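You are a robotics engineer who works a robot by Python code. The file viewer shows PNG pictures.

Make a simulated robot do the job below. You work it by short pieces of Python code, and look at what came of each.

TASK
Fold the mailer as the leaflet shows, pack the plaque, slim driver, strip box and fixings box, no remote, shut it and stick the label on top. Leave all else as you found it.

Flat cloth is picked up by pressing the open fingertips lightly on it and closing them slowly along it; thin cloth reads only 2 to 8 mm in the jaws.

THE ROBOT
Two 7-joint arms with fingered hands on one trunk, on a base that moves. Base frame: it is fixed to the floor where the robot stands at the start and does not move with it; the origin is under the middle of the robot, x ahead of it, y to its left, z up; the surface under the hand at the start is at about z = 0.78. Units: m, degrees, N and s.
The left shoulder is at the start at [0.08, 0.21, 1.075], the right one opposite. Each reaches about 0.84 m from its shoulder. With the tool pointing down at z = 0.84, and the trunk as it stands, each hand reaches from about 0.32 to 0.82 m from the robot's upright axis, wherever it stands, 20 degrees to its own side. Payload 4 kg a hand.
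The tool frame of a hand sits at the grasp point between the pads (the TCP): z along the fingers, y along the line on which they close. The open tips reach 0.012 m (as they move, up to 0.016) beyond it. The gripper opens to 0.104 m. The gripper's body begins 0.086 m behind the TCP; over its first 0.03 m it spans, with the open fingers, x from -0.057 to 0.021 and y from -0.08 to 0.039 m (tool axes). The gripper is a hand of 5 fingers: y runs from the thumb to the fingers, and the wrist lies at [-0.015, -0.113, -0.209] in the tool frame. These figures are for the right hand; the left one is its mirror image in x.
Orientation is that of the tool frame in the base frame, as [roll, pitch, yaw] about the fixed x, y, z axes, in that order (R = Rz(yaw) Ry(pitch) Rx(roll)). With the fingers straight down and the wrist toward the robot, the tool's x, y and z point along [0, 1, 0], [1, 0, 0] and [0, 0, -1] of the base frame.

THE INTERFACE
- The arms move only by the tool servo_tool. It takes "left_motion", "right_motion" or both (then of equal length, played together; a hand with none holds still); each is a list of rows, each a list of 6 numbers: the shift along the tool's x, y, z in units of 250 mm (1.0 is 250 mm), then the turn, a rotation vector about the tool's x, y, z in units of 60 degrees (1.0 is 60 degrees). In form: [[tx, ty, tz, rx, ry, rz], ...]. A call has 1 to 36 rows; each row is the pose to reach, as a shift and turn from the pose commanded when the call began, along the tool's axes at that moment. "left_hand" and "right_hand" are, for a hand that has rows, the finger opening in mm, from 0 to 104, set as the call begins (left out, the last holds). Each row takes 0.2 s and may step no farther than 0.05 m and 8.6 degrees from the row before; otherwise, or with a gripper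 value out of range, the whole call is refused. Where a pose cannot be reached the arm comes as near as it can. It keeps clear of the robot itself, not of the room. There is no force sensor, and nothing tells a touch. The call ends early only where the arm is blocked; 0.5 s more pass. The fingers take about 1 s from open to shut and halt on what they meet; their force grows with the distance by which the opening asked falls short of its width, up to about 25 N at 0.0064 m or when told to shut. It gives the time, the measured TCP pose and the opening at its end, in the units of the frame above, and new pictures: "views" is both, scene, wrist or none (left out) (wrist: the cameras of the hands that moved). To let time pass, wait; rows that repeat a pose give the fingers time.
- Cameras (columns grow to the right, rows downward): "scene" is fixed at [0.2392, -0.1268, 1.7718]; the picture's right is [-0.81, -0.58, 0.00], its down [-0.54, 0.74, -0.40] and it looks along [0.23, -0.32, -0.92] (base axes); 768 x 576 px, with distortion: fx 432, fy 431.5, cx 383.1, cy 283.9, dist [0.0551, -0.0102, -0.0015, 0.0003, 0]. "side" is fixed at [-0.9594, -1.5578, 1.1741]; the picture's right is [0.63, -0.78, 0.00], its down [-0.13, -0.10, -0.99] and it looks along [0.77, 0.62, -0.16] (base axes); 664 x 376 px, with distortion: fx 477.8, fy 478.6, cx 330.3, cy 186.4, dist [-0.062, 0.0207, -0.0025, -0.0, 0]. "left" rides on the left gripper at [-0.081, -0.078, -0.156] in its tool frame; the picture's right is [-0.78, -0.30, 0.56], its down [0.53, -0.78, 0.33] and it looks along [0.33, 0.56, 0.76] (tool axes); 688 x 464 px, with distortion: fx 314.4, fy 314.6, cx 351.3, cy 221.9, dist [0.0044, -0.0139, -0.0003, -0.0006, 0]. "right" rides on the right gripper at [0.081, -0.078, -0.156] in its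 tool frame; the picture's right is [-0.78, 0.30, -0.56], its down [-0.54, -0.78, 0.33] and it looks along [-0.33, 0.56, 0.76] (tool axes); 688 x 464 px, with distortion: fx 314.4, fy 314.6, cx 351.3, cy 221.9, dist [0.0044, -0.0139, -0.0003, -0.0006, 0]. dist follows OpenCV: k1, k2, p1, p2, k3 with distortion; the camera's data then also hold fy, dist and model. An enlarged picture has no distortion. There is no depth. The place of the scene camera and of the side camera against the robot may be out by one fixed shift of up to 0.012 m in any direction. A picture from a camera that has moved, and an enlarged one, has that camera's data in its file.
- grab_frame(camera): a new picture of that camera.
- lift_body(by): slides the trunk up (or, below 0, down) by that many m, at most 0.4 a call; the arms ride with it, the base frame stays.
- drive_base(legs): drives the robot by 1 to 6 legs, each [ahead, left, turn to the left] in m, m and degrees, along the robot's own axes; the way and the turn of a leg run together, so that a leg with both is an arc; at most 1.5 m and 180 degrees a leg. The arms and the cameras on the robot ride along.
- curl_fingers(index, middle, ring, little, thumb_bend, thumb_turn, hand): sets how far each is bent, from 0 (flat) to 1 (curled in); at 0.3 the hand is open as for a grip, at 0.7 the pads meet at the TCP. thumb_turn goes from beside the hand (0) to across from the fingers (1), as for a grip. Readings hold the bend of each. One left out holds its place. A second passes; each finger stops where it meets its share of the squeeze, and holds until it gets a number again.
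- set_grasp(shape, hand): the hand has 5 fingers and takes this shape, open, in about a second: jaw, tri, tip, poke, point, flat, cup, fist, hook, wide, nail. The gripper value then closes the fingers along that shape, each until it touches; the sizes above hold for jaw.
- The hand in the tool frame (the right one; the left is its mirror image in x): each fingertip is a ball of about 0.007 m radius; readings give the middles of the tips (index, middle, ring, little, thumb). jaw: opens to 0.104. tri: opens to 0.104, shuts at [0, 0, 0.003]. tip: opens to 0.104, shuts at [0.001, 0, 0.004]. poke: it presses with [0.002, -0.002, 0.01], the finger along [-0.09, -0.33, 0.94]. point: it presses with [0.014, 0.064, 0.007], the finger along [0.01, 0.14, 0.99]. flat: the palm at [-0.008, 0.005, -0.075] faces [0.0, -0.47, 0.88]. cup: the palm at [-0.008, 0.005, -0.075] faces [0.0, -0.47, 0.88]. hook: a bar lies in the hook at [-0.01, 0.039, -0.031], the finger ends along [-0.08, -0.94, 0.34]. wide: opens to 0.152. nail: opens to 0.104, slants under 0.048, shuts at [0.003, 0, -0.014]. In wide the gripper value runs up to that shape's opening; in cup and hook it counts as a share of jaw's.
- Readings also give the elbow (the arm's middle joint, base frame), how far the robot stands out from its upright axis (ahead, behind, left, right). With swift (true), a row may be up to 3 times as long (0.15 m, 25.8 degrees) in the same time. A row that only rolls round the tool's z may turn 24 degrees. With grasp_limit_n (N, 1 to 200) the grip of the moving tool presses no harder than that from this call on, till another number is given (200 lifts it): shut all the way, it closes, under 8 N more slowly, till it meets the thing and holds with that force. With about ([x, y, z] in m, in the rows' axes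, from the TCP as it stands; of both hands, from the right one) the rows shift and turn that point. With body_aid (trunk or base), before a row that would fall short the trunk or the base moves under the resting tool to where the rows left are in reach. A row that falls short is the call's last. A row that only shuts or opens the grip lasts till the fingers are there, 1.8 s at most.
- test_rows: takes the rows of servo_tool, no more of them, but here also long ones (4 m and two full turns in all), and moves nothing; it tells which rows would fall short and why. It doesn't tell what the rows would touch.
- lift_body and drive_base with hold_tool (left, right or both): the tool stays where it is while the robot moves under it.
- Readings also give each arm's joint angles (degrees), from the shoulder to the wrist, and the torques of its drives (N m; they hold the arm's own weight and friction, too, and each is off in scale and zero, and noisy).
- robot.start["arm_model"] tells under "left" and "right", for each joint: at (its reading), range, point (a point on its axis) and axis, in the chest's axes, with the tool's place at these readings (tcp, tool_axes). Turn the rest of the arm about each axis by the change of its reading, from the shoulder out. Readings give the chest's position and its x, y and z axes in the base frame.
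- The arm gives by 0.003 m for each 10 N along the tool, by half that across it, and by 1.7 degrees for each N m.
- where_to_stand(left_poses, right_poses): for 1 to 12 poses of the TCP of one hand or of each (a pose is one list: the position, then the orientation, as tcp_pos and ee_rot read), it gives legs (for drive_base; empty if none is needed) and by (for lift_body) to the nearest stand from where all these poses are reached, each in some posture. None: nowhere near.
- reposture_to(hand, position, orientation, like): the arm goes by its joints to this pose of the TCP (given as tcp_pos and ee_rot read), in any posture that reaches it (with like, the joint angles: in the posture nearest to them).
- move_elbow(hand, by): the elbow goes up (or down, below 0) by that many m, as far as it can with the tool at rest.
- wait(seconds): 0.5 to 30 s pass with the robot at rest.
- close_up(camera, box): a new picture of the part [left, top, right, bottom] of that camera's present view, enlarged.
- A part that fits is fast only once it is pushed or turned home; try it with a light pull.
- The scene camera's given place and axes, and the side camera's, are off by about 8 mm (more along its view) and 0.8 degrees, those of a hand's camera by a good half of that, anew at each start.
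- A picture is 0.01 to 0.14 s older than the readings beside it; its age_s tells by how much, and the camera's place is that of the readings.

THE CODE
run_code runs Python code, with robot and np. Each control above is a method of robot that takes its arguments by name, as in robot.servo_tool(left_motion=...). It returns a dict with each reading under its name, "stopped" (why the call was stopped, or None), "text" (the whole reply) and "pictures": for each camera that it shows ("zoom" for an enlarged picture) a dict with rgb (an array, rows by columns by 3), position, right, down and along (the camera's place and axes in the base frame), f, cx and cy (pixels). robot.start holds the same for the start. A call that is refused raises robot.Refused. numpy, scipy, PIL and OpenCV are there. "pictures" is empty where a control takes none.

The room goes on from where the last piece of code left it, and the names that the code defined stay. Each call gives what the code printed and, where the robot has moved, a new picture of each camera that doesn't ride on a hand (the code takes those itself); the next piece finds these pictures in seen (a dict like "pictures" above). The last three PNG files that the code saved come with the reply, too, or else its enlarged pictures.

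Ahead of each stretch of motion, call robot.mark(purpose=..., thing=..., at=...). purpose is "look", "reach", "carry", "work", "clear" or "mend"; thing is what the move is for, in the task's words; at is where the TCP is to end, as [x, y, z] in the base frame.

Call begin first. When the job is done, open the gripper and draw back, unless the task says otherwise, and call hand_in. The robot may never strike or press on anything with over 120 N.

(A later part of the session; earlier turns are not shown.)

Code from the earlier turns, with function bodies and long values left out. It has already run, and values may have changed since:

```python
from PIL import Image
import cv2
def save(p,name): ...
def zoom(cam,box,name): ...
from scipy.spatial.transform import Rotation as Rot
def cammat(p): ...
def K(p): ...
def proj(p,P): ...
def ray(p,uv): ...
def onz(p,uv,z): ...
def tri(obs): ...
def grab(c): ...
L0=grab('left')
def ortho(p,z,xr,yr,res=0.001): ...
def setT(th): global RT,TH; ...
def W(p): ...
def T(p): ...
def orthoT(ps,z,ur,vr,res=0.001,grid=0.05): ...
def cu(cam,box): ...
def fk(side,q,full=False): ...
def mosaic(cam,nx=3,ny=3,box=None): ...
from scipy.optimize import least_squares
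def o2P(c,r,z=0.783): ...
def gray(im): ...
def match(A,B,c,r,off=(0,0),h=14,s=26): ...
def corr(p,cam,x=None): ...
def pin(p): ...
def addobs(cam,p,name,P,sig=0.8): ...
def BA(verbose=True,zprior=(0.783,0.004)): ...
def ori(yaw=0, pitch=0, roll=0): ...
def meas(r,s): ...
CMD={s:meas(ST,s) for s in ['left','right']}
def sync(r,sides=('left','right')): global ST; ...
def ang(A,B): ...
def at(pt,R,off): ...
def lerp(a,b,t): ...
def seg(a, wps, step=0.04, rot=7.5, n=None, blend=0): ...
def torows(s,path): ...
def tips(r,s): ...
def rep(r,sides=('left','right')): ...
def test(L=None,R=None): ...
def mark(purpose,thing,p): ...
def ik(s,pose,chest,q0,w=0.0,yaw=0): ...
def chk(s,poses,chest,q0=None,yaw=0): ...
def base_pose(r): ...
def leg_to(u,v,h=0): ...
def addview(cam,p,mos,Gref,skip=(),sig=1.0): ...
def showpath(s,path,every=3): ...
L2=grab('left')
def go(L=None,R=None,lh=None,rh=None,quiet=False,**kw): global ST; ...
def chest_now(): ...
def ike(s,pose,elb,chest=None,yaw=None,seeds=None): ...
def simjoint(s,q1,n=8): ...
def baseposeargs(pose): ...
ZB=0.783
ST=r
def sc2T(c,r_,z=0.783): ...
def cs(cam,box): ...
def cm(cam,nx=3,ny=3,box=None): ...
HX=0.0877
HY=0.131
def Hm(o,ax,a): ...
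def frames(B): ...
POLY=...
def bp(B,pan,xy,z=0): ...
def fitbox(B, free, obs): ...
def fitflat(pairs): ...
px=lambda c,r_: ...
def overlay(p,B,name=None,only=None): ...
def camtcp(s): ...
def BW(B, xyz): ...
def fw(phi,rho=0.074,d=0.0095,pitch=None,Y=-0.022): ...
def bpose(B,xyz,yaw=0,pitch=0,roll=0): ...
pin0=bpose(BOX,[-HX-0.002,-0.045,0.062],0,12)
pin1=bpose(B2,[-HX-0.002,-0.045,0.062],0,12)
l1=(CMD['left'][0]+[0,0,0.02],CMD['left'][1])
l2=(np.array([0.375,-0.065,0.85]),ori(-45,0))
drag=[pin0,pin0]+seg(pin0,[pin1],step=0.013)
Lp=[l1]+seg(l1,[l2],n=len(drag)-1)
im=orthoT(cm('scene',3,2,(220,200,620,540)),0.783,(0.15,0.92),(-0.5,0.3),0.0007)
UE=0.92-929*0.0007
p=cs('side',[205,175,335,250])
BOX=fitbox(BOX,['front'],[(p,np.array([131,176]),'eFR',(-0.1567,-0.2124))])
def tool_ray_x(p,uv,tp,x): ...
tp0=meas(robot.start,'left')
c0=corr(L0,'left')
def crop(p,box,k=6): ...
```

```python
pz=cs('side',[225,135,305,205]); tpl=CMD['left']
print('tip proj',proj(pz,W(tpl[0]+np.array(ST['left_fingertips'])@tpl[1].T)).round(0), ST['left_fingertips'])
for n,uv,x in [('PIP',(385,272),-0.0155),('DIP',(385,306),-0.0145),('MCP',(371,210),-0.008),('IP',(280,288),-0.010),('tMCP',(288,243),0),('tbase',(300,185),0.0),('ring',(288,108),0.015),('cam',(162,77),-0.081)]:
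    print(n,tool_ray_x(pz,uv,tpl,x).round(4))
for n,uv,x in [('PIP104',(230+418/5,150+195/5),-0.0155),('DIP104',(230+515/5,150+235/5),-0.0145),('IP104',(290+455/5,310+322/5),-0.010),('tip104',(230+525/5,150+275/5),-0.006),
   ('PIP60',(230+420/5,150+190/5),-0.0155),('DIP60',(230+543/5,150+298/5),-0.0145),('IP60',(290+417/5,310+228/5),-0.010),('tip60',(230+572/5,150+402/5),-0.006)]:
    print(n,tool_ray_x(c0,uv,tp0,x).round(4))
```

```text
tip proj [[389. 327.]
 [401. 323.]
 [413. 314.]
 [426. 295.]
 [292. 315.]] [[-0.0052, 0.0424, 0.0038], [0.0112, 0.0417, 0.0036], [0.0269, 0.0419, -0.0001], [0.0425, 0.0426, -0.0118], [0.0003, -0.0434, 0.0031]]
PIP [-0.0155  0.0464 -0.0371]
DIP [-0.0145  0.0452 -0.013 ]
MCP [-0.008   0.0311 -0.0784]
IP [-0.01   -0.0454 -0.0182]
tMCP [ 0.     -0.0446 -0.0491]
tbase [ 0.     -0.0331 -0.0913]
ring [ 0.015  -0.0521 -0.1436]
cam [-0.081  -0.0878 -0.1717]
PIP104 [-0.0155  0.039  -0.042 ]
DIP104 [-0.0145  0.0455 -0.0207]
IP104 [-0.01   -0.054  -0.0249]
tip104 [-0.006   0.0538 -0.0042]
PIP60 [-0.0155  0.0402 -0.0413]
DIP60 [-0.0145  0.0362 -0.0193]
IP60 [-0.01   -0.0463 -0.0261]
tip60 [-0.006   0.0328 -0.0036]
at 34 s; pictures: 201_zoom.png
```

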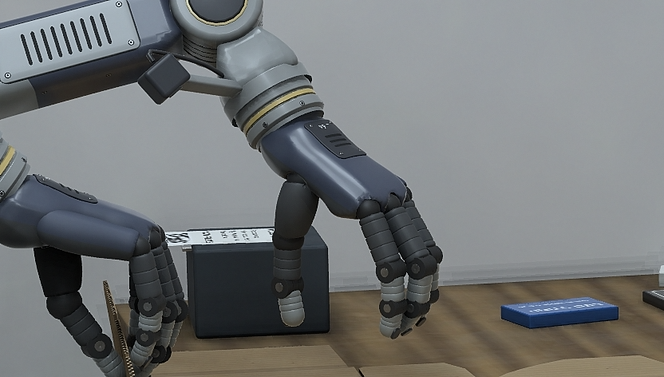

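```python
from scipy.optimize import brentq
from functools import lru_cache
def chain(b,t,Ls,cpl,sg):
    b=np.array(b); t=np.array(t); d=np.linalg.norm((t-b)[1:])
    def pts(a):
        an=np.array([0,a,a*(1+cpl)])*-sg; return np.cumsum(np.array(Ls)[:,None]*np.c_[np.sin(an),np.cos(an)],0)
    a=0 if d>=sum(Ls) else brentq(lambda a:np.linalg.norm(pts(a)[-1])-d,0,1.7)
    P=pts(a); r_=np.arctan2(*(t-b)[1:])-np.arctan2(*P[-1]); c,s=np.cos(r_),np.sin(r_)
    P=P@np.array([[c,-s],[s,c]])*d/np.linalg.norm(P[-1]); fr=np.cumsum(Ls)/sum(Ls)
    return [b]+[np.r_[b[0]+(t[0]-b[0])*f,b[1:]+q] for f,q in zip(fr,P)]
def jawtips(w):
    y=w/2000+0.0072; return [(0.006,y,0.0035),(-0.011,y,0.0037),(-0.0275,y+0.001,0.0005),(-0.0425,np.interp(w,[0,60,104],[0.01,0.0405,0.057]),np.interp(w,[0,70,104],[-0.012,-0.012,-0.019])),(0,-y-0.0008,0.0025)]
def handmodel(tp):
    S=[]
    def cap(n,a,b,ra,rb):
        k=max(2,int(np.linalg.norm(np.array(a)-b)/0.005)+1)
        for t in np.linspace(0,1,k): S.append((n,np.array(a)*(1-t)+np.array(b)*t,ra*(1-t)+rb*t))
    F=[('index',(0.008,0.031,-0.078),(0.0437,0.0245,0.018)),('middle',(-0.011,0.034,-0.080),(0.048,0.028,0.019)),('ring',(-0.028,0.030,-0.083),(0.046,0.026,0.0185)),('little',(-0.044,0.022,-0.088),(0.038,0.022,0.017))]
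    for (n,b,Ls),t in zip(F,tp):
        J=chain(b,t,Ls,0.7,1); cap(n+'P',J[0],J[1],0.010,0.009); cap(n+'M',J[1],J[2],0.009,0.008); cap(n+'T',J[2],J[3],0.008,0.007)
        cap('palm',np.array(b)+[0,-0.008,-0.006],(-0.015+(b[0]+0.018)*0.5,-0.045,-0.132),0.014,0.022)
    J=chain((0.002,-0.033,-0.091),tp[4],(0.0435,0.031,0.0225),1.0,-1)
    cap('thumbP',J[0],J[1],0.015,0.012); cap('thumbM',J[1],J[2],0.011,0.010); cap('thumbT',J[2],J[3],0.009,0.008)
    cap('cuff',(-0.015,-0.062,-0.142),(-0.015,-0.08,-0.165),0.036,0.038); cap('wrist',(-0.03,-0.113,-0.209),(0.0,-0.113,-0.209),0.045,0.045)
    cap('cam',(0.081,-0.086,-0.168),(0.083,-0.09,-0.175),0.021,0.021); cap('boom',(0.081,-0.088,-0.172),(0.02,-0.07,-0.155),0.008,0.008)
    return [s[0] for s in S],np.array([s[1] for s in S]),np.array([s[2] for s in S])
@lru_cache(None)
def HJ(w): return handmodel(jawtips(w))
def spheres(s,pose,w):
    n,P,r_=HJ(w) if np.isscalar(w) else w
    P=P*[1 if s=='right' else -1,1,1]; return n,pose[0]+P@pose[1].T,r_
def polyd(Q,pl):
    pl=np.array(pl); A=pl; Bv=np.roll(pl,-1,0); E=Bv-A; D=Q[:,None,:2]-A
    t=np.clip((D*E).sum(-1)/(E*E).sum(-1),0,1); d=np.linalg.norm(D-t[...,None]*E,axis=-1).min(1)
    cr=E[:,0]*D[...,1]-E[:,1]*D[...,0]; d[(cr>=0).all(1)|(cr<=0).all(1)]=0
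    return np.hypot(d,np.maximum(abs(Q[:,2]+0.0015)-0.0015,0))
OBST={'table':((0.27,-0.81,0.74),(0.96,0.44,0.78)),'holder':((0.305,0.235,0.78),(0.44,0.385,0.868)),'crate':((-0.9,-0.8,0),(0.085,-0.47,0.95)),'wallL':((-1,0.445,0),(2,1,2)),'wallB':((0.965,-2,0),(2,1,2))}
def clear(s,pose,w,B,thr=0.004,M0=None,other=None,skip=()):
    n,P,r_=spheres(s,pose,w); out={}
    def add(k,d):
        for i in np.where(d<thr)[0]: out[n[i],k]=min(out.get((n[i],k),1),d[i])
    if B is not None:
        for k,M in frames(B).items():
            if M0 is not None: M=M0@M
            if k not in skip: add(k,polyd((P-M[:3,3])@M[:3,:3],POLY[k])-r_)
    for k,(lo,hi) in OBST.items(): add(k,np.linalg.norm(np.maximum(np.maximum(np.array(lo)-P,P-hi),0),axis=1)-r_-(0 if k=='table' else 0.01))
    if other is not None:
        n2,P2,r2=spheres(*other); add('otherhand',(np.linalg.norm(P[:,None]-P2,axis=-1)-r2).min(1)-r_-0.01)
    return ' '.join('%s/%s:%d'%(a,b,round(d*1000)) for (a,b),d in out.items())
def showhand(p,s,pose,w,name):
    im=p['rgb'].copy(); n,P,r_=spheres(s,pose,w); uv=proj(p,W(P)); D=np.linalg.norm(W(P)-p['position'],axis=1)
    for (x,y),rr in zip(uv[::2],(r_/D*p['f'])[::2]): cv2.circle(im,(int(x),int(y)),int(rr),(0,255,255),1)
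    Image.fromarray(im).save(name)
showhand(pz,'left',CMD['left'],70,'a.png')
IDXL=np.array([-0.006,0.059,0.0035])
def Rb(B): return frames(B)['base'][:3,:3]
def lidhand(B,phi,rho,Y,ph,dl,tau,d=0.010):
    f=np.radians(phi); e=np.array([np.cos(f),0,np.sin(f)]); n=np.array([np.sin(f),0,-np.cos(f)])
    g=np.radians(ph); eh=np.array([np.cos(g),0,np.sin(g)]); nh=np.array([np.sin(g),0,-np.cos(g)])
    R=np.array([-eh,nh,[0,-1,0]]).T@Rot.from_euler('y',tau,degrees=True).as_matrix()@Rot.from_euler('x',-dl,degrees=True).as_matrix()
    return at(BW(B,np.array([HX,Y,0])+rho*e+d*n),Rb(B)@R,IDXL)
KEY=np.array([ # phi, rho, Y, hand angle, dive, tilt
[12,0.128,0.140,5,8,-6],[25,0.128,0.132,22,-8,-4],[40,0.122,0.126,40,-18,3],[60,0.112,0.120,60,-26,12],[85,0.10,0.115,85,-33,22],[105,0.097,0.113,103,-35,25],[125,0.097,0.113,115,-35,25],[142,0.097,0.113,126,-35,25]])
def lidpath(B,phi): return lidhand(B,phi,*[np.interp(phi,KEY[:,0],KEY[:,i]) for i in range(1,6)])
BOX['front']=88
for phi in [12,18,25,32,40,50,60,75,90,105,125,140]:
    b=dict(BOX); b['back']=phi; po=lidpath(BOX,phi); print(phi,clear('left',po,104,b,0.002))
chk('left',[lidpath(BOX,a) for a in [12,25,40,60,85,105,140]],chest_now()[0],yaw=-1)
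```

```text
12 indexP/fL:0 indexM/fL:-8 indexT/fL:-8 middleM/fL:-1 middleT/fL:-2 ringM/fL:2 ringT/fL:-4 ringM/eBL:2 littleT/eBL:-6
18 indexP/fL:-5 indexM/fL:-8 indexT/fL:-7 middleT/fL:-1 ringM/fL:1 ringT/fL:-3 ringP/eBL:1 ringM/eBL:1 littleM/eBL:-3 littleT/eBL:-7
25 indexP/fL:-9 indexM/fL:-9 indexT/fL:-4 middleT/fL:-1 ringT/fL:0 ringP/eBL:0 littleP/eBL:-5 littleM/eBL:-8 littleT/eBL:-8
32 ringT/back:2 indexP/fL:-7 indexM/fL:-7 indexT/fL:-3 middleT/fL:0 ringT/fL:1 littleP/eBL:-9 littleM/eBL:-9 littleT/eBL:-4
40 indexT/lid:1 middleT/lid:1 indexP/fL:-3 indexM/fL:-3 indexT/fL:-1 middleT/fL:0 littleP/eBL:-5 littleM/eBL:-3 littleT/eBL:1 wrist/holder:-9
50 indexT/lid:0 middleT/lid:1 indexP/fL:0 indexM/fL:0 indexT/fL:0 middleT/fL:0 littleP/eBL:0 littleM/eBL:1 wrist/holder:-7
60 indexT/lid:0 middleT/lid:0 indexM/fL:1 indexT/fL:1 middleT/fL:0 wrist/holder:0
75 middleT/back:0 indexT/lid:0 middleT/lid:0 indexT/fL:1 middleT/fL:0
90 middleT/back:0 indexT/lid:0 middleT/lid:1 indexT/fL:2
105 middleT/back:0 ringT/back:2 indexT/lid:0 middleT/lid:2 ringT/eBL:2
125 middleT/back:-3 ringT/back:-2 indexT/lid:0 middleT/lid:0 ringT/eBL:-2
140 middleT/back:-4 ringT/back:-5 indexT/lid:0 middleT/lid:-1 middleT/fL:1 ringT/eBL:-4 littleT/eBL:1 wrist/holder:-10
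left [ 0.522 -0.009  0.858] err 0.0 [ -6.  56.  62.  28.  -6. -85.  62.] elbow [0.22 0.08 1.08] wrist [0.49 0.18 1.  ]
left [0.498 0.001 0.879] err 0.0 [ -1.  51.  66.  26.  10. -90.  38.] elbow [0.21 0.1  1.06] wrist [0.45 0.23 0.94]
left [0.467 0.008 0.893] err 0.0 [  7.  52.  62.  15.  15. -94.  15.] elbow [0.21 0.13 1.06] wrist [0.45 0.24 0.92]
left [0.427 0.012 0.901] err 0.0 [   5.   50.   54.   22.   22. -103.   -3.] elbow [0.2  0.12 1.05] wrist [0.45 0.25 0.94]
left [0.379 0.015 0.893] err 0.0 [   3.   37.   30.   46.   44. -108.  -16.] elbow [0.15 0.12 1.  ] wrist [0.42 0.24 0.97]
left [0.344 0.016 0.879] err 0.0 [  10.   24.   12.   62.   60. -102.  -25.] elbow [0.08 0.13 0.97] wrist [0.36 0.24 0.97]
left [0.295 0.019 0.835] err 0.0 [ 17.   9.   7.  71.  68. -95. -51.] elbow [0.01 0.13 0.95] wrist [0.28 0.24 0.92]
at 34 s; pictures: a.png
```

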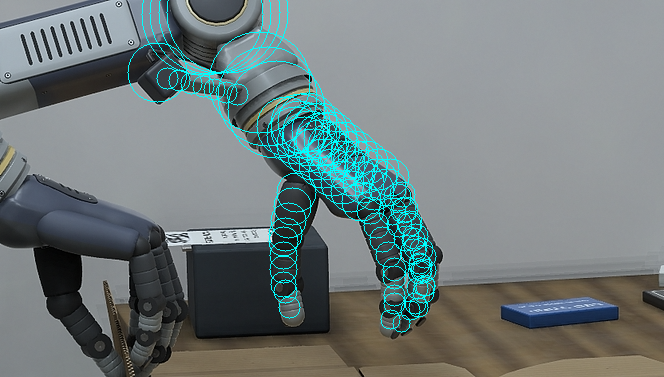

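```python
pa=cs('scene',[175,425,295,545]); pb=cs('side',[220,165,290,205])
# corners picked earlier in the same two enlargements
for n,a_,b_ in [('label near-left',(254,521),(106,123)),('label near-right',(454,456),(111,147)),('label far-right',(404,150),(356,138)),('label far-left',(215,209),(343,116))]:
    X,e=tri([(pa,a_),(pb,b_)]); print(n,T(X).round(4),np.round(e,4))
OBST['holder']=((0.315,0.24,0.78),(0.43,0.385,0.862))
def dists(s,pose,w,B,M0=None):
    n,P,r_=spheres(s,pose,w); D={}
    for k,M in frames(B).items():
        if M0 is not None: M=M0@M
        Q=(P-M[:3,3])@M[:3,:3]; D[k]=polyd(Q,POLY[k])-r_
    for k,(lo,hi) in OBST.items(): D[k]=np.linalg.norm(np.maximum(np.maximum(np.array(lo)-P,P-hi),0),axis=1)-r_
    D['table']=np.where(P[:,0]>0.27,P[:,2]-0.78-r_,D['table'])
    return np.array(n),D
def shoulder(s):
    c,y=chest_now(); return c+Rot.from_euler('z',y,degrees=True).apply([0.078,0.21 if s=='left' else -0.21,0])
def wristp(s,pose): return pose[0]+pose[1]@[-0.015 if s=='right' else 0.015,-0.113,-0.209]
def optlid(phi,x0,w=104):
    b=dict(BOX); b['back']=phi
    def f(x):
        po=lidhand(BOX,phi,*x); n,D=dists('left',po,w,b); h=lambda d,m:np.maximum(m-d,0)*1000
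        it=(n=='indexT')
        r=[h(D['fL'][~it],0.001).max(),h(D['eBL'],0.003).max()*1.5,h(D['back'],0.0).max()*0.5,h(D['table'],0.003).max()*3,h(D['holder'],0.025).max(),h(np.minimum.reduce([D[k] for k in['oL','iL','sL','eFL','front','base']]),0.008).max(),
           max(np.linalg.norm(wristp('left',po)-shoulder('left'))-0.575,0)*1000]
        return np.r_[r,(x-x0)*[150,150,0.08,0.08,0.08]]
    s=least_squares(f,x0,x_scale=[.01,.01,10,10,10],diff_step=1e-3); return s.x,s.fun[:7]
K2=[]
for phi,x0 in [(14,[0.13,0.145,18,0,-4]),(25,[0.128,0.132,32,-10,0]),(40,[0.122,0.126,46,-18,8]),(60,[0.112,0.120,62,-26,16]),(85,[0.10,0.115,85,-33,24]),(105,[0.097,0.113,103,-35,27]),(125,[0.097,0.113,120,-37,30]),(142,[0.097,0.113,132,-40,32])]:
    x,e=optlid(phi,np.array(x0,float)); K2.append([phi,*x]); print(phi,x.round(3),e.round(1))
```

```text
label near-left [0.292  0.3501 0.8557] [0.0007 0.0007]
label near-right [0.2848 0.2745 0.8553] [0.0007 0.0007]
label far-right [0.3983 0.2646 0.8554] [0.0005 0.0005]
label far-left [0.4053 0.34   0.8551] [0.0007 0.0007]
14 [ 0.13   0.145 18.     0.    -4.   ] [ 9.5 16.9  0.   0.   0.   0.   0. ]
25 [ 0.124  0.143 43.684 -5.96   8.344] [9.5 0.  0.  0.  0.  0.  0. ]
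40 [  0.144   0.111  35.723 -15.915  -1.939] [7.8 0.9 0.  0.  0.3 0.  2. ]
60 [  0.112   0.12   62.728 -25.309  16.17 ] [0.1 0.  0.  0.  0.  0.  0. ]
85 [  0.1     0.115  85.631 -33.043  23.956] [0. 0. 0. 0. 0. 0. 0.]
105 [ 9.70000e-02  1.13000e-01  1.05254e+02 -3.52660e+01  2.65700e+01] [0. 0. 0. 0. 0. 0. 0.]
125 [ 9.70000e-02  1.13000e-01  1.25388e+02 -3.73780e+01  2.99740e+01] [0.  0.1 0.  0.  0.  0.  0. ]
142 [ 9.70000e-02  1.13000e-01  1.42157e+02 -4.06610e+01  3.20410e+01] [0.  0.1 0.  0.  0.  0.  0. ]
at 34 s; pictures: 202_zoom.png, 203_zoom.png
```

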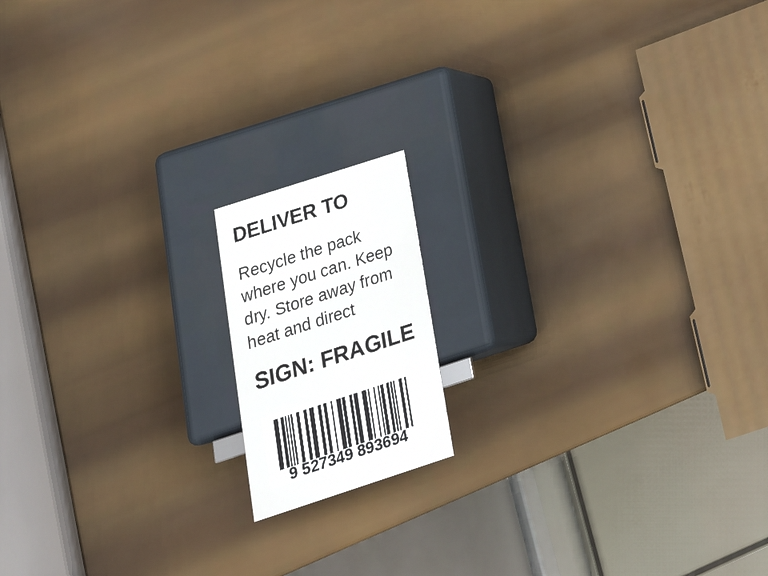

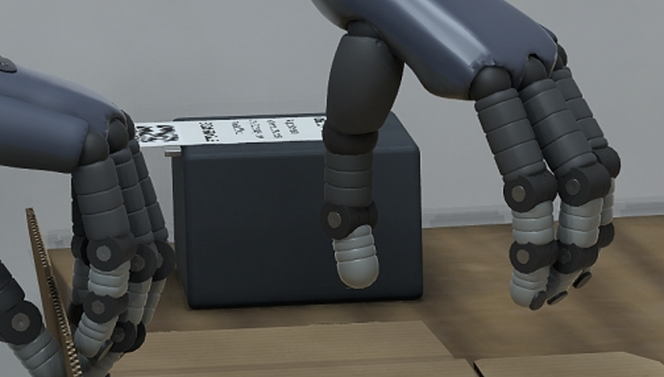

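```python
KEY=np.array([[14,0.126,0.145,20,0,0],[25,0.124,0.138,34,-8,4],[40,0.120,0.128,47,-17,10],[60,0.112,0.12,63,-25,16],[85,0.10,0.115,86,-33,24],[105,0.097,0.113,105,-35,27],[125,0.097,0.113,125,-37,30],[142,0.097,0.113,140,-40,32]])
for phi in [14,25,40,50,60,75,90,105,125,140]:
    b=dict(BOX); b['back']=phi; po=lidpath(BOX,phi); n,D=dists('left',po,104,b)
    print(phi,'reach %.3f holder %.3f table %.3f'%(np.linalg.norm(wristp('left',po)-shoulder('left')),D['holder'].min(),D['table'].min()),clear('left',po,104,b,-0.001))
def tiltM(a):
    R=Rot.from_euler('y',-a,degrees=True).as_matrix(); o=np.array([UE,0,0.780]); M=np.eye(4); M[:3,:3]=R; M[:3,3]=o-R@o; return M
def app(M,po): return (M[:3,:3]@po[0]+M[:3,3],M[:3,:3]@po[1])
pinR=(CMD['right'][0]+[0.004,0,0],CMD['right'][1])
preL=lidhand(BOX,10,0.126,0.232,16,0,0,d=0.0); print(preL[0],clear('left',preL,104,BOX,0.01))
Lp=seg(CMD['left'],[(np.array([0.45,0.03,0.92]),lerp(CMD['left'],preL,0.55)[1]),(preL[0]+[0,0.005,0.03],lerp(CMD['left'],preL,0.95)[1]),preL],blend=0.03,rot=8)
print(len(Lp))
Rp=[pinR]*(len(Lp)-6)+[app(tiltM(a),pinR) for a in np.linspace(3,19,6)]
for i,(l,r_) in enumerate(zip(Lp,Rp)):
    a=max(0,(i-len(Lp)+7)*19/6); c=clear('left',l,104,BOX,0.012,M0=tiltM(a),other=('right',r_,0))
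    if c: print(i,c)
test(L=Lp+[lidpath(BOX,a) for a in [14,25,32,40,50,60,75,90]],R=Rp)
```

```text
14 reach 0.578 holder 0.051 table 0.002 indexP/fL:-1 indexM/fL:-8 indexT/fL:-7 littleP/eBL:-4 littleM/eBL:-8 littleT/eBL:-6
25 reach 0.581 holder 0.026 table 0.012 indexP/fL:-7 indexM/fL:-9 indexT/fL:-4 littleP/eBL:-5 littleM/eBL:-5
40 reach 0.588 holder 0.025 table 0.030 indexP/fL:-5 indexM/fL:-4 indexT/fL:-2
50 reach 0.582 holder 0.028 table 0.040 indexP/fL:-1 indexM/fL:-1
60 reach 0.573 holder 0.034 table 0.048 
75 reach 0.551 holder 0.045 table 0.055 
90 reach 0.520 holder 0.056 table 0.060 
105 reach 0.484 holder 0.056 table 0.062 
125 reach 0.447 holder 0.043 table 0.052 
140 reach 0.436 holder 0.037 table 0.025 
[0.51379839 0.09277303 0.85994029] middleP/table:7 middleM/table:6 middleT/table:6 ringM/table:7 ringT/table:7 littleT/table:6
17
16 middleP/table:7 middleM/table:6 middleT/table:6 ringM/table:7 ringT/table:7 littleT/table:6
left hand would fall short: row 17 (row 17: joint 4 at its end (1 is at the shoulder); short by 0.015 m and 4.0 degrees; another posture of the arm reaches the last pose; with body_aid the robot looks for a place from which the rows are in reach)
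left fingertips at the last pose, as now bent (base frame): [[0.332, -0.224, 0.885], [0.336, -0.219, 0.87], [0.344, -0.212, 0.857], [0.358, -0.204, 0.847], [0.301, -0.146, 0.899]]
right fingertips at the last pose, as now bent (base frame): [[0.085, -0.248, 0.823], [0.076, -0.262, 0.825], [0.065, -0.275, 0.825], [0.053, -0.284, 0.838], [0.073, -0.246, 0.818]]
at 34 s; pictures: scene, side
```

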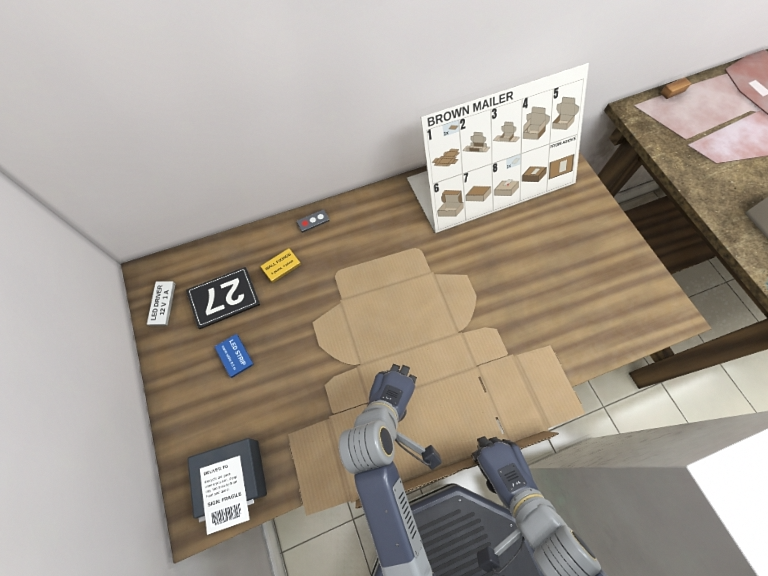

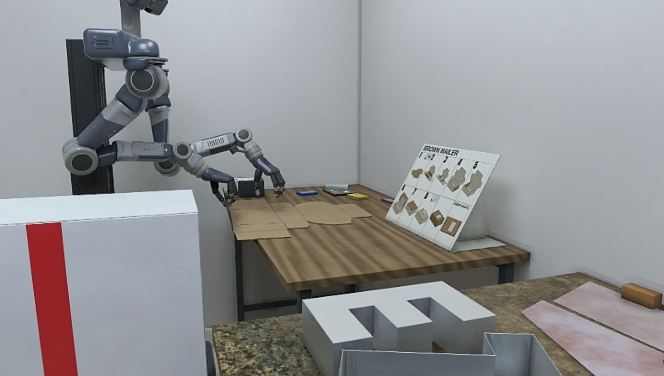

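```python
mark('reach','mailer back wall',preL[0])
r=robot.drive_base(legs=[leg_to(-0.078,-0.085,-13)],hold_tool='both'); ST=r; rep(r); print(base_pose(r))
im=orthoT(cm('scene',3,2,(220,200,620,540)),0.783,(0.15,0.92),(-0.5,0.3),0.0007); Image.fromarray(im).save('a.png')
for s in ['left','right']: print(s,((camtcp(s)[0]-CMD[s][0])*1000).round(1))
```

```text
t 36.4 stopped None
left tcp [ 0.3749 -0.0664  0.8498] err mm [-0.1 -1.4 -0.2] deg 0.46 w 0.0692 elbow [0.03  0.095 0.955]
   q [-57.9, 2.6, 56.2, 105.4, 16.7, -74.5, -30.8] tq [-0.01, 3.75, -0.4, 6.02, 0.43, 0.62, -0.02]
right tcp [ 0.214  -0.1703  0.8463] err mm [-0.3 -0.3  1.3] deg 0.28 w 0.0 elbow [-0.237 -0.254  1.023]
   q [6.9, -37.4, -39.6, 117.3, -40.3, -40.4, 23.7] tq [0.67, -1.26, -1.41, 6.24, -0.22, 1.27, -0.13]
(array([-0.07856687, -0.08681617]), np.float64(-12.700000000000003))
left [ 0.7 -0.5 -2.4]
right [-2.8  0.4  0. ]
at 36 s; pictures: scene, side, a.png
```

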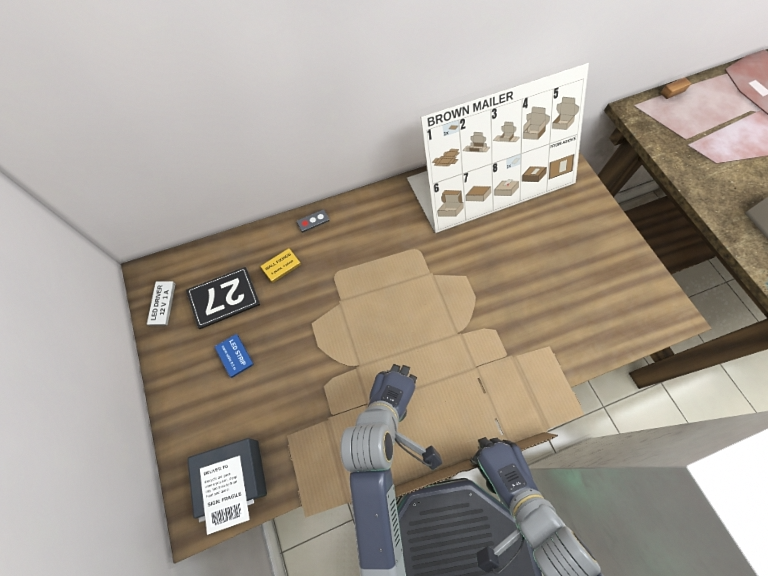

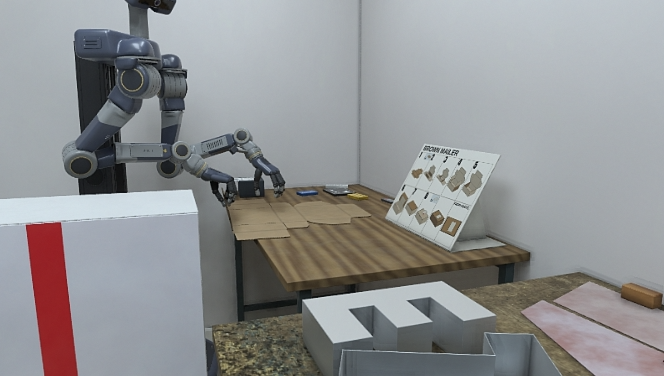

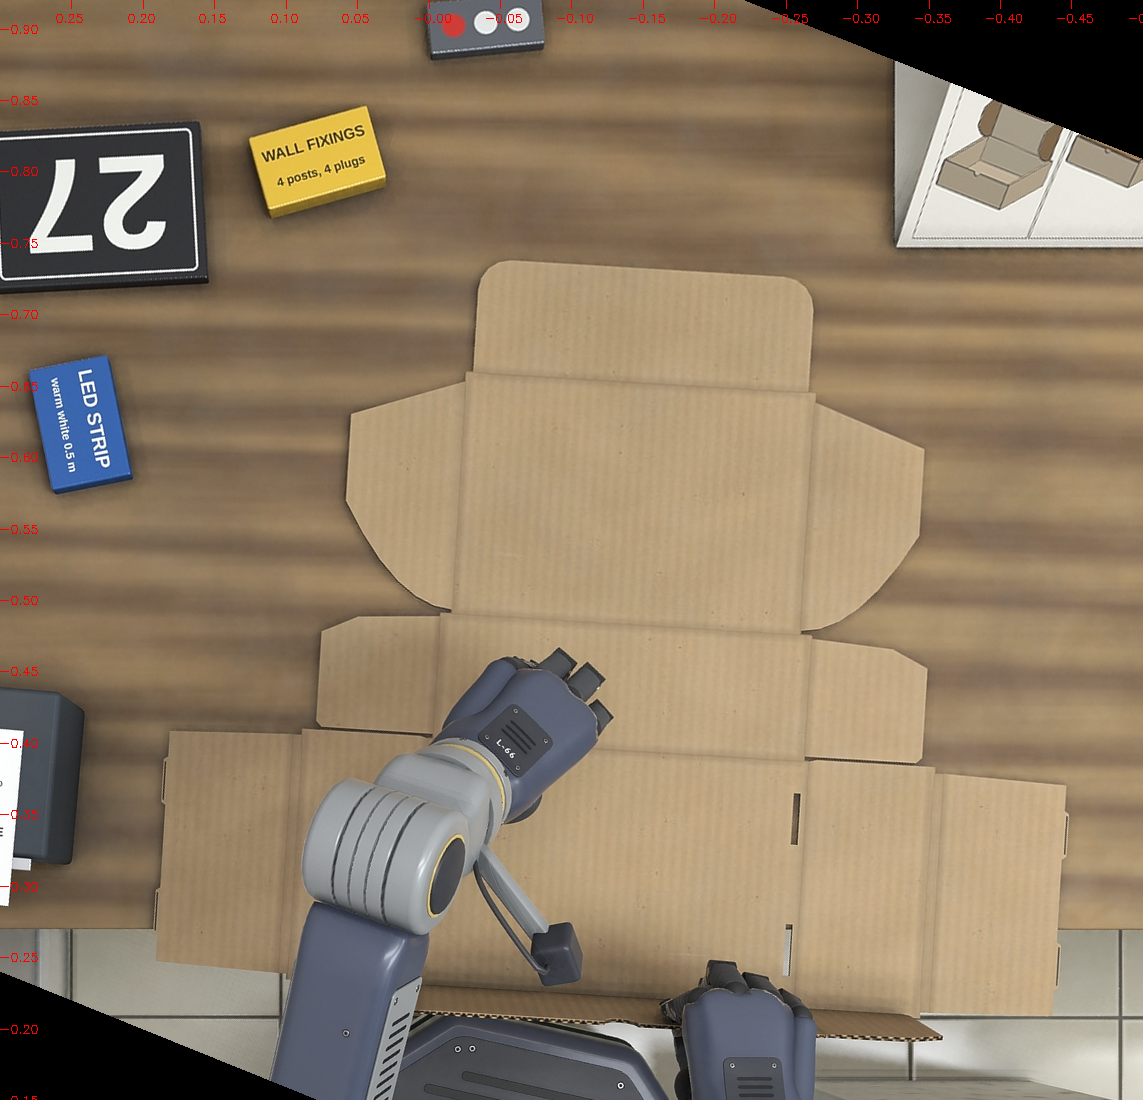

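```python
BOX.update(fitflat([((0.0809,0.3146),px(170,731)),((-0.0809,0.3146),px(156,961)),((0.0809,-0.3146),px(1066,786)),((-0.0809,-0.3146),px(1053,1015)),((0.3443,0.1225),px(466,372)),((0.3443,-0.1225),px(816,393))]))
preL=lidhand(BOX,10,0.126,0.232,16,0,0,d=-0.002)
Lp=seg(CMD['left'],[(np.array([0.45,0.03,0.92]),lerp(CMD['left'],preL,0.55)[1]),(preL[0]+[0,0.005,0.03],lerp(CMD['left'],preL,0.95)[1]),preL],blend=0.03,rot=8)
Rp=[pinR]*(len(Lp)-6)+[app(tiltM(a),pinR) for a in np.linspace(3,19,6)]
test(L=Lp+[lidpath(BOX,a) for a in [14,25,32,40,50,60,75,90]],R=Rp)
mark('reach','mailer back wall',preL[0])
r=go(L=Lp,R=Rp,lh=104)
zoom('side',[205,150,385,255],'a.png'); save(grab('left'),'b.png'); zoom('scene',[270,260,470,460],'c.png')
```

```text
flat fit [ 0.3087 -0.1279] -3.47 [[0.2, 0.3], [-0.3, 0.2], [0.6, -0.6], [-0.6, 0.1], [0.2, -0.2], [0.0, 0.2]]
every row is in reach
left fingertips at the last pose, as now bent (base frame): [[0.331, -0.223, 0.885], [0.336, -0.217, 0.87], [0.343, -0.211, 0.857], [0.358, -0.202, 0.847], [0.301, -0.144, 0.898]]
right fingertips at the last pose, as now bent (base frame): [[0.085, -0.246, 0.823], [0.073, -0.261, 0.825], [0.063, -0.274, 0.826], [0.052, -0.284, 0.839], [0.071, -0.245, 0.817]]
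t 40.7 stopped None
left tcp [0.5108 0.0948 0.8603] err mm [-1.2 -0.9 -1.6] deg 0.37 w 0.1 elbow [0.282 0.105 1.069]
   q [17.7, 52.8, 75.9, 36.2, -12.8, -102.6, 31.4] tq [0.15, 12.5, -1.56, 2.27, 0.67, -0.74, -0.08]
right tcp [ 0.1988 -0.1692  0.8272] err mm [-1.2  0.8  2.5] deg 0.14 w 0.0 elbow [-0.266 -0.297  1.048]
   q [-7.5, -43.7, -28.7, 105.4, -109.5, -23.0, 98.1] tq [1.5, -2.91, -1.29, 4.8, -0.24, 0.26, -0.08]
at 41 s; pictures: scene, side, a.png, b.png, c.png
```

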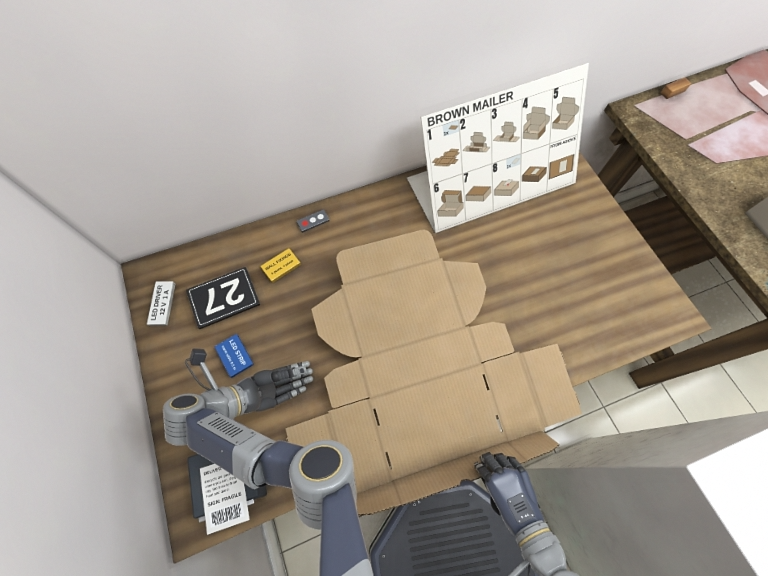

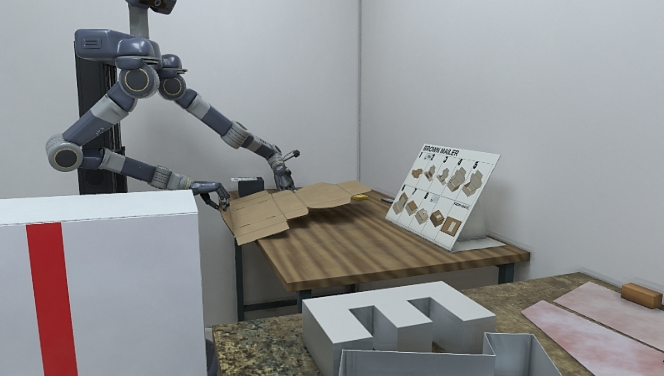

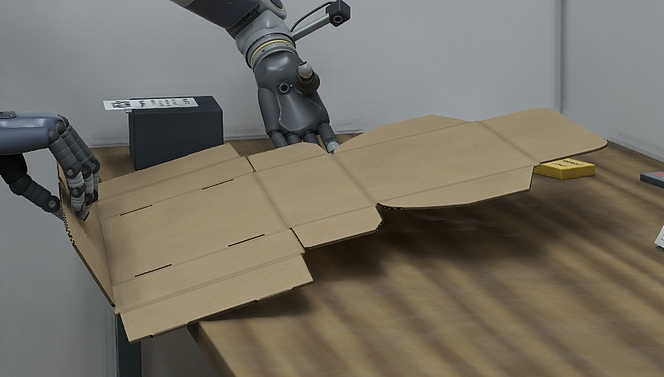

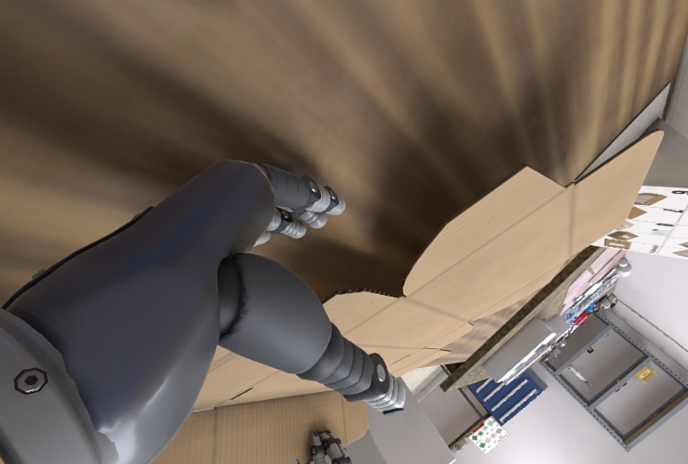

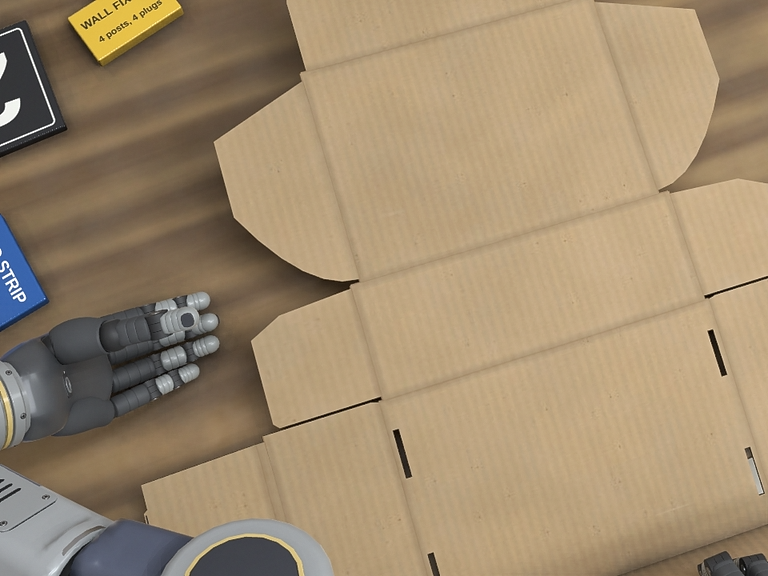

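```python
pa=cs('side',[205,150,385,255]); pc=cs('scene',[270,260,470,460]); pl=corr(grab('left'),'left')
X,e=tri([(pa,(332,153)),(pc,(357,281)),(pl,(404,295))]); print(T(X).round(4),e)
for a in [15,17,19]:
    M=tiltM(a); print(a,(M@np.r_[bp(BOX,'back',(0.1751,0.1225)),1])[:3].round(4))
X,e=tri([(pa,(432,115)),(pc,(214,142)),(pl,(528,166))]); print('flap corner',T(X).round(4),e,(tiltM(17)@np.r_[bp(BOX,'lid',(0.31,0.2012)),1])[:3].round(4))
X,e=tri([(pa,(246,157)),(pc,(277,428))]); print('ear corner',T(X).round(4),e,(tiltM(17)@np.r_[bp(BOX,'back',(0.09,0.21)),1])[:3].round(4))
print(tips(ST,'left').round(3))
for phi in [20,25,30,35]: po=lidpath(BOX,phi); print(phi,(po[0]+po[1]@IDXL).round(3))
save(pl,'a.png')
```

```text
[ 0.495  -0.0226  0.8377] [0.0014051550293080967, 0.001500367057427191, 0.0021994905433658962]
15 [ 0.4826 -0.0162  0.8401]
17 [ 0.4803 -0.0162  0.8475]
19 [ 0.4778 -0.0162  0.8548]
flap corner [0.6311 0.0408 0.8651] [0.0010169098853782582, 0.001006514424381848, 0.0018860303362138872] [0.6137 0.0542 0.8883]
ear corner [0.4179 0.0692 0.8235] [0.0005836651181221165, 0.0005836651181219823] [0.4042 0.0763 0.8242]
[[0.532 0.09  0.806]
 [0.517 0.089 0.8  ]
 [0.5   0.096 0.795]
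 [0.487 0.114 0.793]
 [0.494 0.094 0.917]]
20 [0.525 0.    0.816]
25 [ 0.521 -0.002  0.826]
30 [ 0.515 -0.005  0.836]
35 [ 0.509 -0.008  0.844]
at 41 s; pictures: a.png
```

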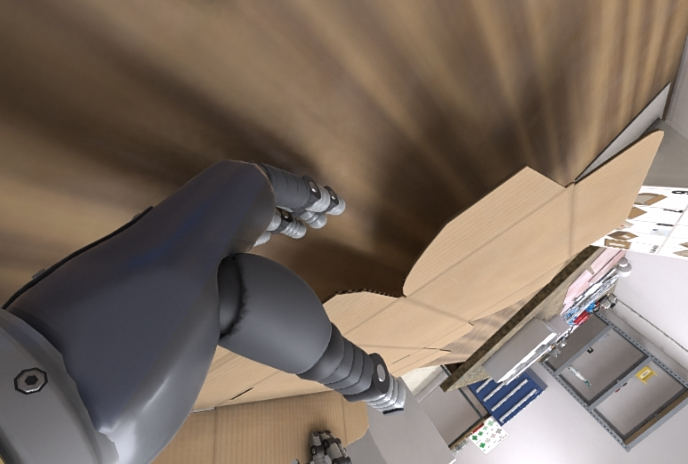

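```python
B3=dict(BOX); B3.update(u=BOX['u']+0.007,yaw=-4.5)
inL=lidpath(B3,20)
Lp=seg(CMD['left'],[inL],step=0.018)
Rp=[CMD['right']]*len(Lp)+[app(tiltM(a),pinR) for a in [17,14.5,12,11]]
mark('work','mailer back wall',inL[0])
r=go(L=Lp,R=Rp)
zoom('side',[205,150,385,255],'a.png'); save(grab('left'),'b.png'); zoom('scene',[270,260,470,460],'c.png')
```

```text
t 43.7 stopped None
left tcp [0.5018 0.0079 0.8658] err mm [-1.3  0.7  0.2] deg 0.26 w 0.0991 elbow [0.265 0.037 1.054]
   q [1.3, 49.2, 83.6, 46.3, -4.1, -102.0, 22.7] tq [0.42, 12.4, -2.27, 2.52, 1.01, -0.75, -0.09]
right tcp [ 0.2064 -0.1701  0.8351] err mm [-0.4 -0.1  1.1] deg 0.41 w 0.0 elbow [-0.262 -0.278  1.04 ]
   q [-1.5, -42.8, -31.9, 111.8, -69.7, -22.9, 55.7] tq [1.24, -2.98, -1.36, 5.7, -0.47, 0.8, -0.07]
at 44 s; pictures: scene, side, a.png, b.png, c.png
```

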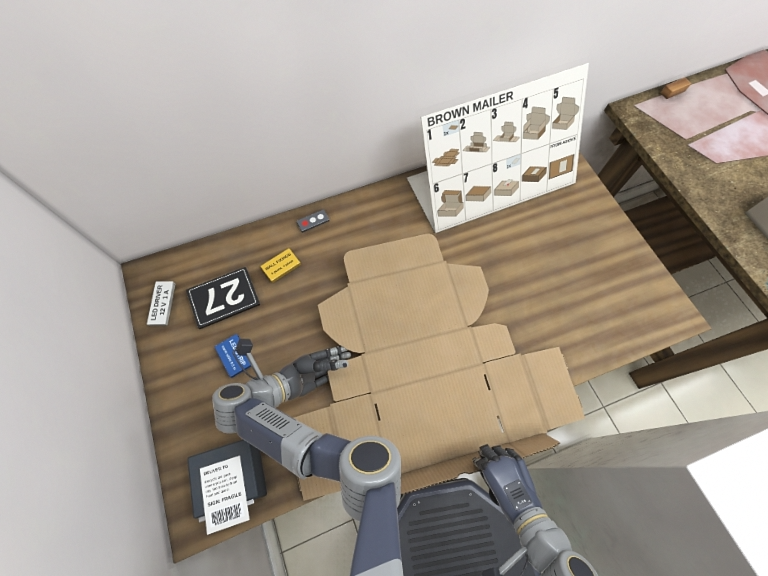

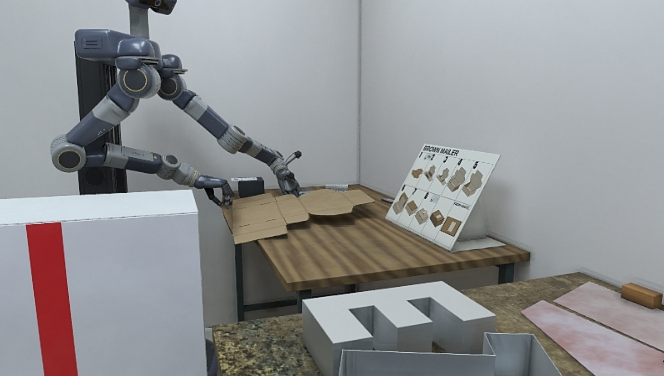

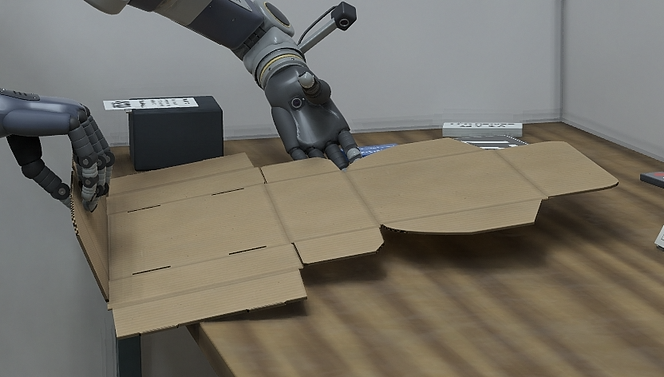

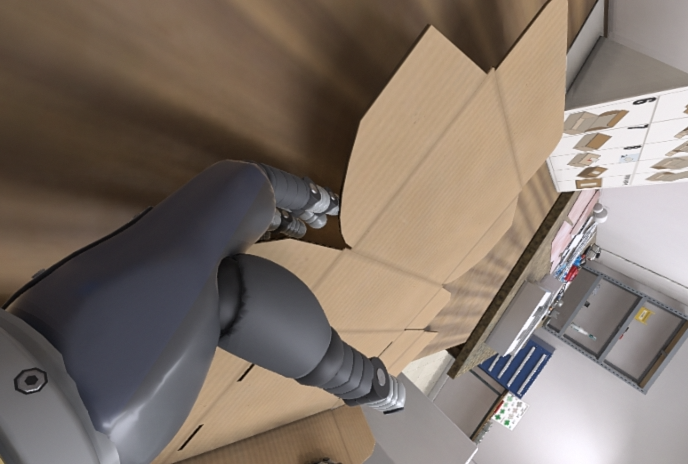

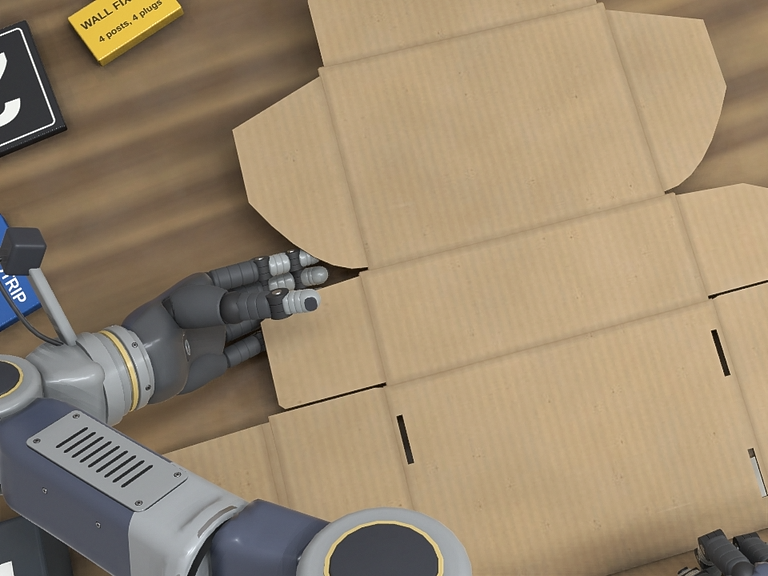

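```python
def frames(B):
    M=np.eye(4); M[:3,:3]=Rot.from_euler('ZYX',[B['yaw'],-B.get('tilt',0),B.get('roll',0)],degrees=True).as_matrix(); M[:3,3]=[B['u'],B['v'],ZB+B.get('dz',0)]
    F={'base':M}
    F['front']=M@Hm((-HX,0),(0,1,0),B['front']); F['back']=M@Hm((HX,0),(0,-1,0),B['back'])
    F['lid']=F['back']@Hm((0.1751,0),(0,-1,0),B['lid']); F['tuck']=F['lid']@Hm((0.3443,0),(0,-1,0),B['tuck'])
    for s,g in [('L',1),('R',-1)]:
        F['f'+s]=F['lid']@Hm((0,g*0.1225),(g,0,0),B['f'+s])
        F['eF'+s]=F['front']@Hm((0,g*HY),(g,0,0),B['eF'+s]); F['eB'+s]=F['back']@Hm((0,g*HY),(g,0,0),B['eB'+s])
        F['o'+s]=M@Hm((0,g*0.1335),(g,0,0),B['o'+s]); F['s'+s]=F['o'+s]@Hm((0,g*0.2222),(g,0,0),B['s'+s]); F['i'+s]=F['s'+s]@Hm((0,g*0.2295),(g,0,0),B['i'+s])
    return F
def fitbox(B,free,obs):
    def f(x):
        b=dict(B); b.update(zip(free,x)); return np.concatenate([(proj(p,W(bp(b,pan,xy)))-np.array(uv))/K(p)[0]*np.linalg.norm(W(bp(b,pan,xy))-p['position'])*1000 for p,uv,pan,xy in obs])
    sc=np.array([0.001 if k in ('u','v','dz') else 1 for k in free]); x0=np.array([B.get(k,0) for k in free],float)
    s=least_squares(lambda y:f(x0+y*sc),np.zeros(len(free)),loss='soft_l1'); b=dict(B); b.update(zip(free,map(float,x0+s.x*sc))); print({k:round(b[k],4) for k in free},'res mm',s.fun.round(1)); return b
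pa=cs('side',[205,150,385,255]); pc=cs('scene',[270,260,470,460]); pl=corr(grab('left'),'left')
obs=[(pc,(320,68),'lid',(0.3443,0.1225)),(pc,(367,269),'back',(0.176,0.1225)),(pc,(667,192),'back',(0.176,-0.1225)),(pc,(385,385),'base',(0.0885,0.131)),(pc,(708,298),'base',(0.0885,-0.131)),(pc,(233,130),'fL',(0.31,0.2012)),(pc,(284,408),'eBL',(0.0901,0.2089)),
(pa,(341,169),'back',(0.176,0.1225)),(pa,(382,227),'back',(0.176,-0.1225)),(pa,(266,183),'base',(0.0885,0.131)),(pa,(293,243),'base',(0.0885,-0.131)),(pa,(306,297),'iR',(0.081,-0.3146)),(pa,(117,335),'iR',(-0.081,-0.3146)),(pl,(431,24),'fL',(0.31,0.2012)),(pl,(351,248),'back',(0.176,0.1225)),(pa,(262,168),'eBL',(0.0901,0.2089)),(pa,(77,231),'eFR',(-0.1567,-0.2124))]
BT=fitbox(BOX,['u','v','yaw','tilt','roll','dz','back','lid','fL','eBL','front'],obs)
overlay(pa,BT,'a.png'); overlay(pl,BT,'b.png')
print(clear('left',CMD['left'],104,BT,0.004))
Fb=frames(BT)['back']; print(((tips(ST,'left')-Fb[:3,3])@Fb[:3,:3]).round(3))
```

```text
{'u': 0.3179, 'v': -0.1366, 'yaw': -7.134, 'tilt': 7.8723, 'roll': 1.5981, 'dz': 0.0104, 'back': 0.8101, 'lid': -2.4913, 'fL': -1.1457, 'eBL': -0.1966, 'front': 78.267} res mm [-1.   0.   1.6 -0.3 -1.4  1.3  0.7 -0.8  0.6 -0.1 -0.3  0.3  0.6  0.5
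  3.9  0.8 -1.7 -4.  -0.6 -0.1 -0.9 -0.4  1.3  1.2 -1.2 -0.4  0.3 -7.8
  2.9 -1.1 -2.   0.1  0.2  0.4]
indexM/fL:1 indexT/fL:-3 littleP/eBL:1 littleM/eBL:1
[[ 0.199  0.159 -0.01 ]
 [ 0.182  0.158 -0.016]
 [ 0.166  0.162 -0.022]
 [ 0.152  0.18  -0.026]
 [ 0.153  0.17   0.099]]
at 44 s; pictures: a.png, b.png
```

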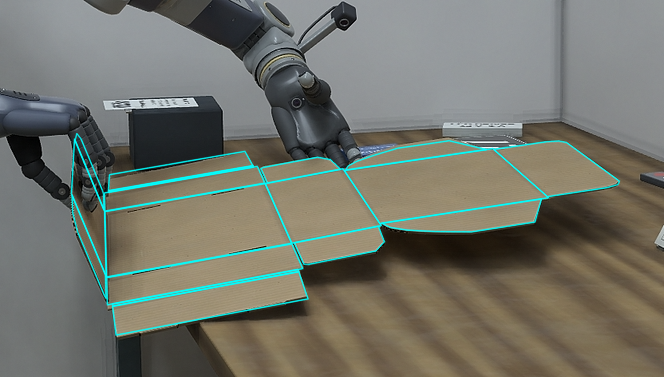

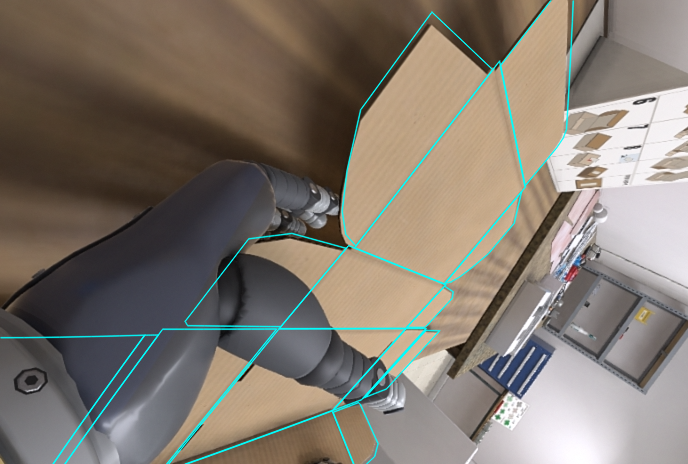

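```python
b=dict(BT); b['back']=-4; b['lid']=-4; M0=tiltM(8.0); Fb=M0@frames(b)['back']
print('apex',(Fb@[0.176,0.1225,0,1])[:3].round(4))
def relpose(Fb,X,Y,d,ph,dl,tau):
    g=np.radians(ph); eh=np.array([np.cos(g),0,np.sin(g)]); nh=np.array([np.sin(g),0,-np.cos(g)])
    R=np.array([-eh,nh,[0,-1,0]]).T@Rot.from_euler('y',tau,degrees=True).as_matrix()@Rot.from_euler('x',-dl,degrees=True).as_matrix()
    return at((Fb@[X,Y,-d,1])[:3],Fb[:3,:3]@R,IDXL)
for args in [(0.210,0.135,0.016,15,-15,5),(0.208,0.135,0.016,20,-20,5),(0.205,0.135,0.015,15,-20,10),(0.208,0.132,0.018,12,-18,8)]:
    po=relpose(Fb,*args); n,D=dists('left',po,104,b,M0)
    print(args,'table %.3f holder %.3f reach %.3f'%(D['table'].min(),D['holder'].min(),np.linalg.norm(wristp('left',po)-shoulder('left'))),clear('left',po,104,b,0.004,M0=M0))
```

```text
apex [ 0.4991 -0.0366  0.8473]
(0.21, 0.135, 0.016, 15, -15, 5) table 0.029 holder 0.065 reach 0.573 indexP/fL:-4 indexM/fL:-4 indexT/fL:0
(0.208, 0.135, 0.016, 20, -20, 5) table 0.024 holder 0.051 reach 0.590 indexP/fL:-1 indexM/fL:-1 indexT/fL:2
(0.205, 0.135, 0.015, 15, -20, 10) table 0.028 holder 0.079 reach 0.600 indexP/fL:-2 indexM/fL:-2 indexT/fL:1
(0.208, 0.132, 0.018, 12, -18, 8) table 0.028 holder 0.077 reach 0.594 indexP/fL:0 indexM/fL:0 indexT/fL:3
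at 44 s; pictures: none, as the robot has not moved
```

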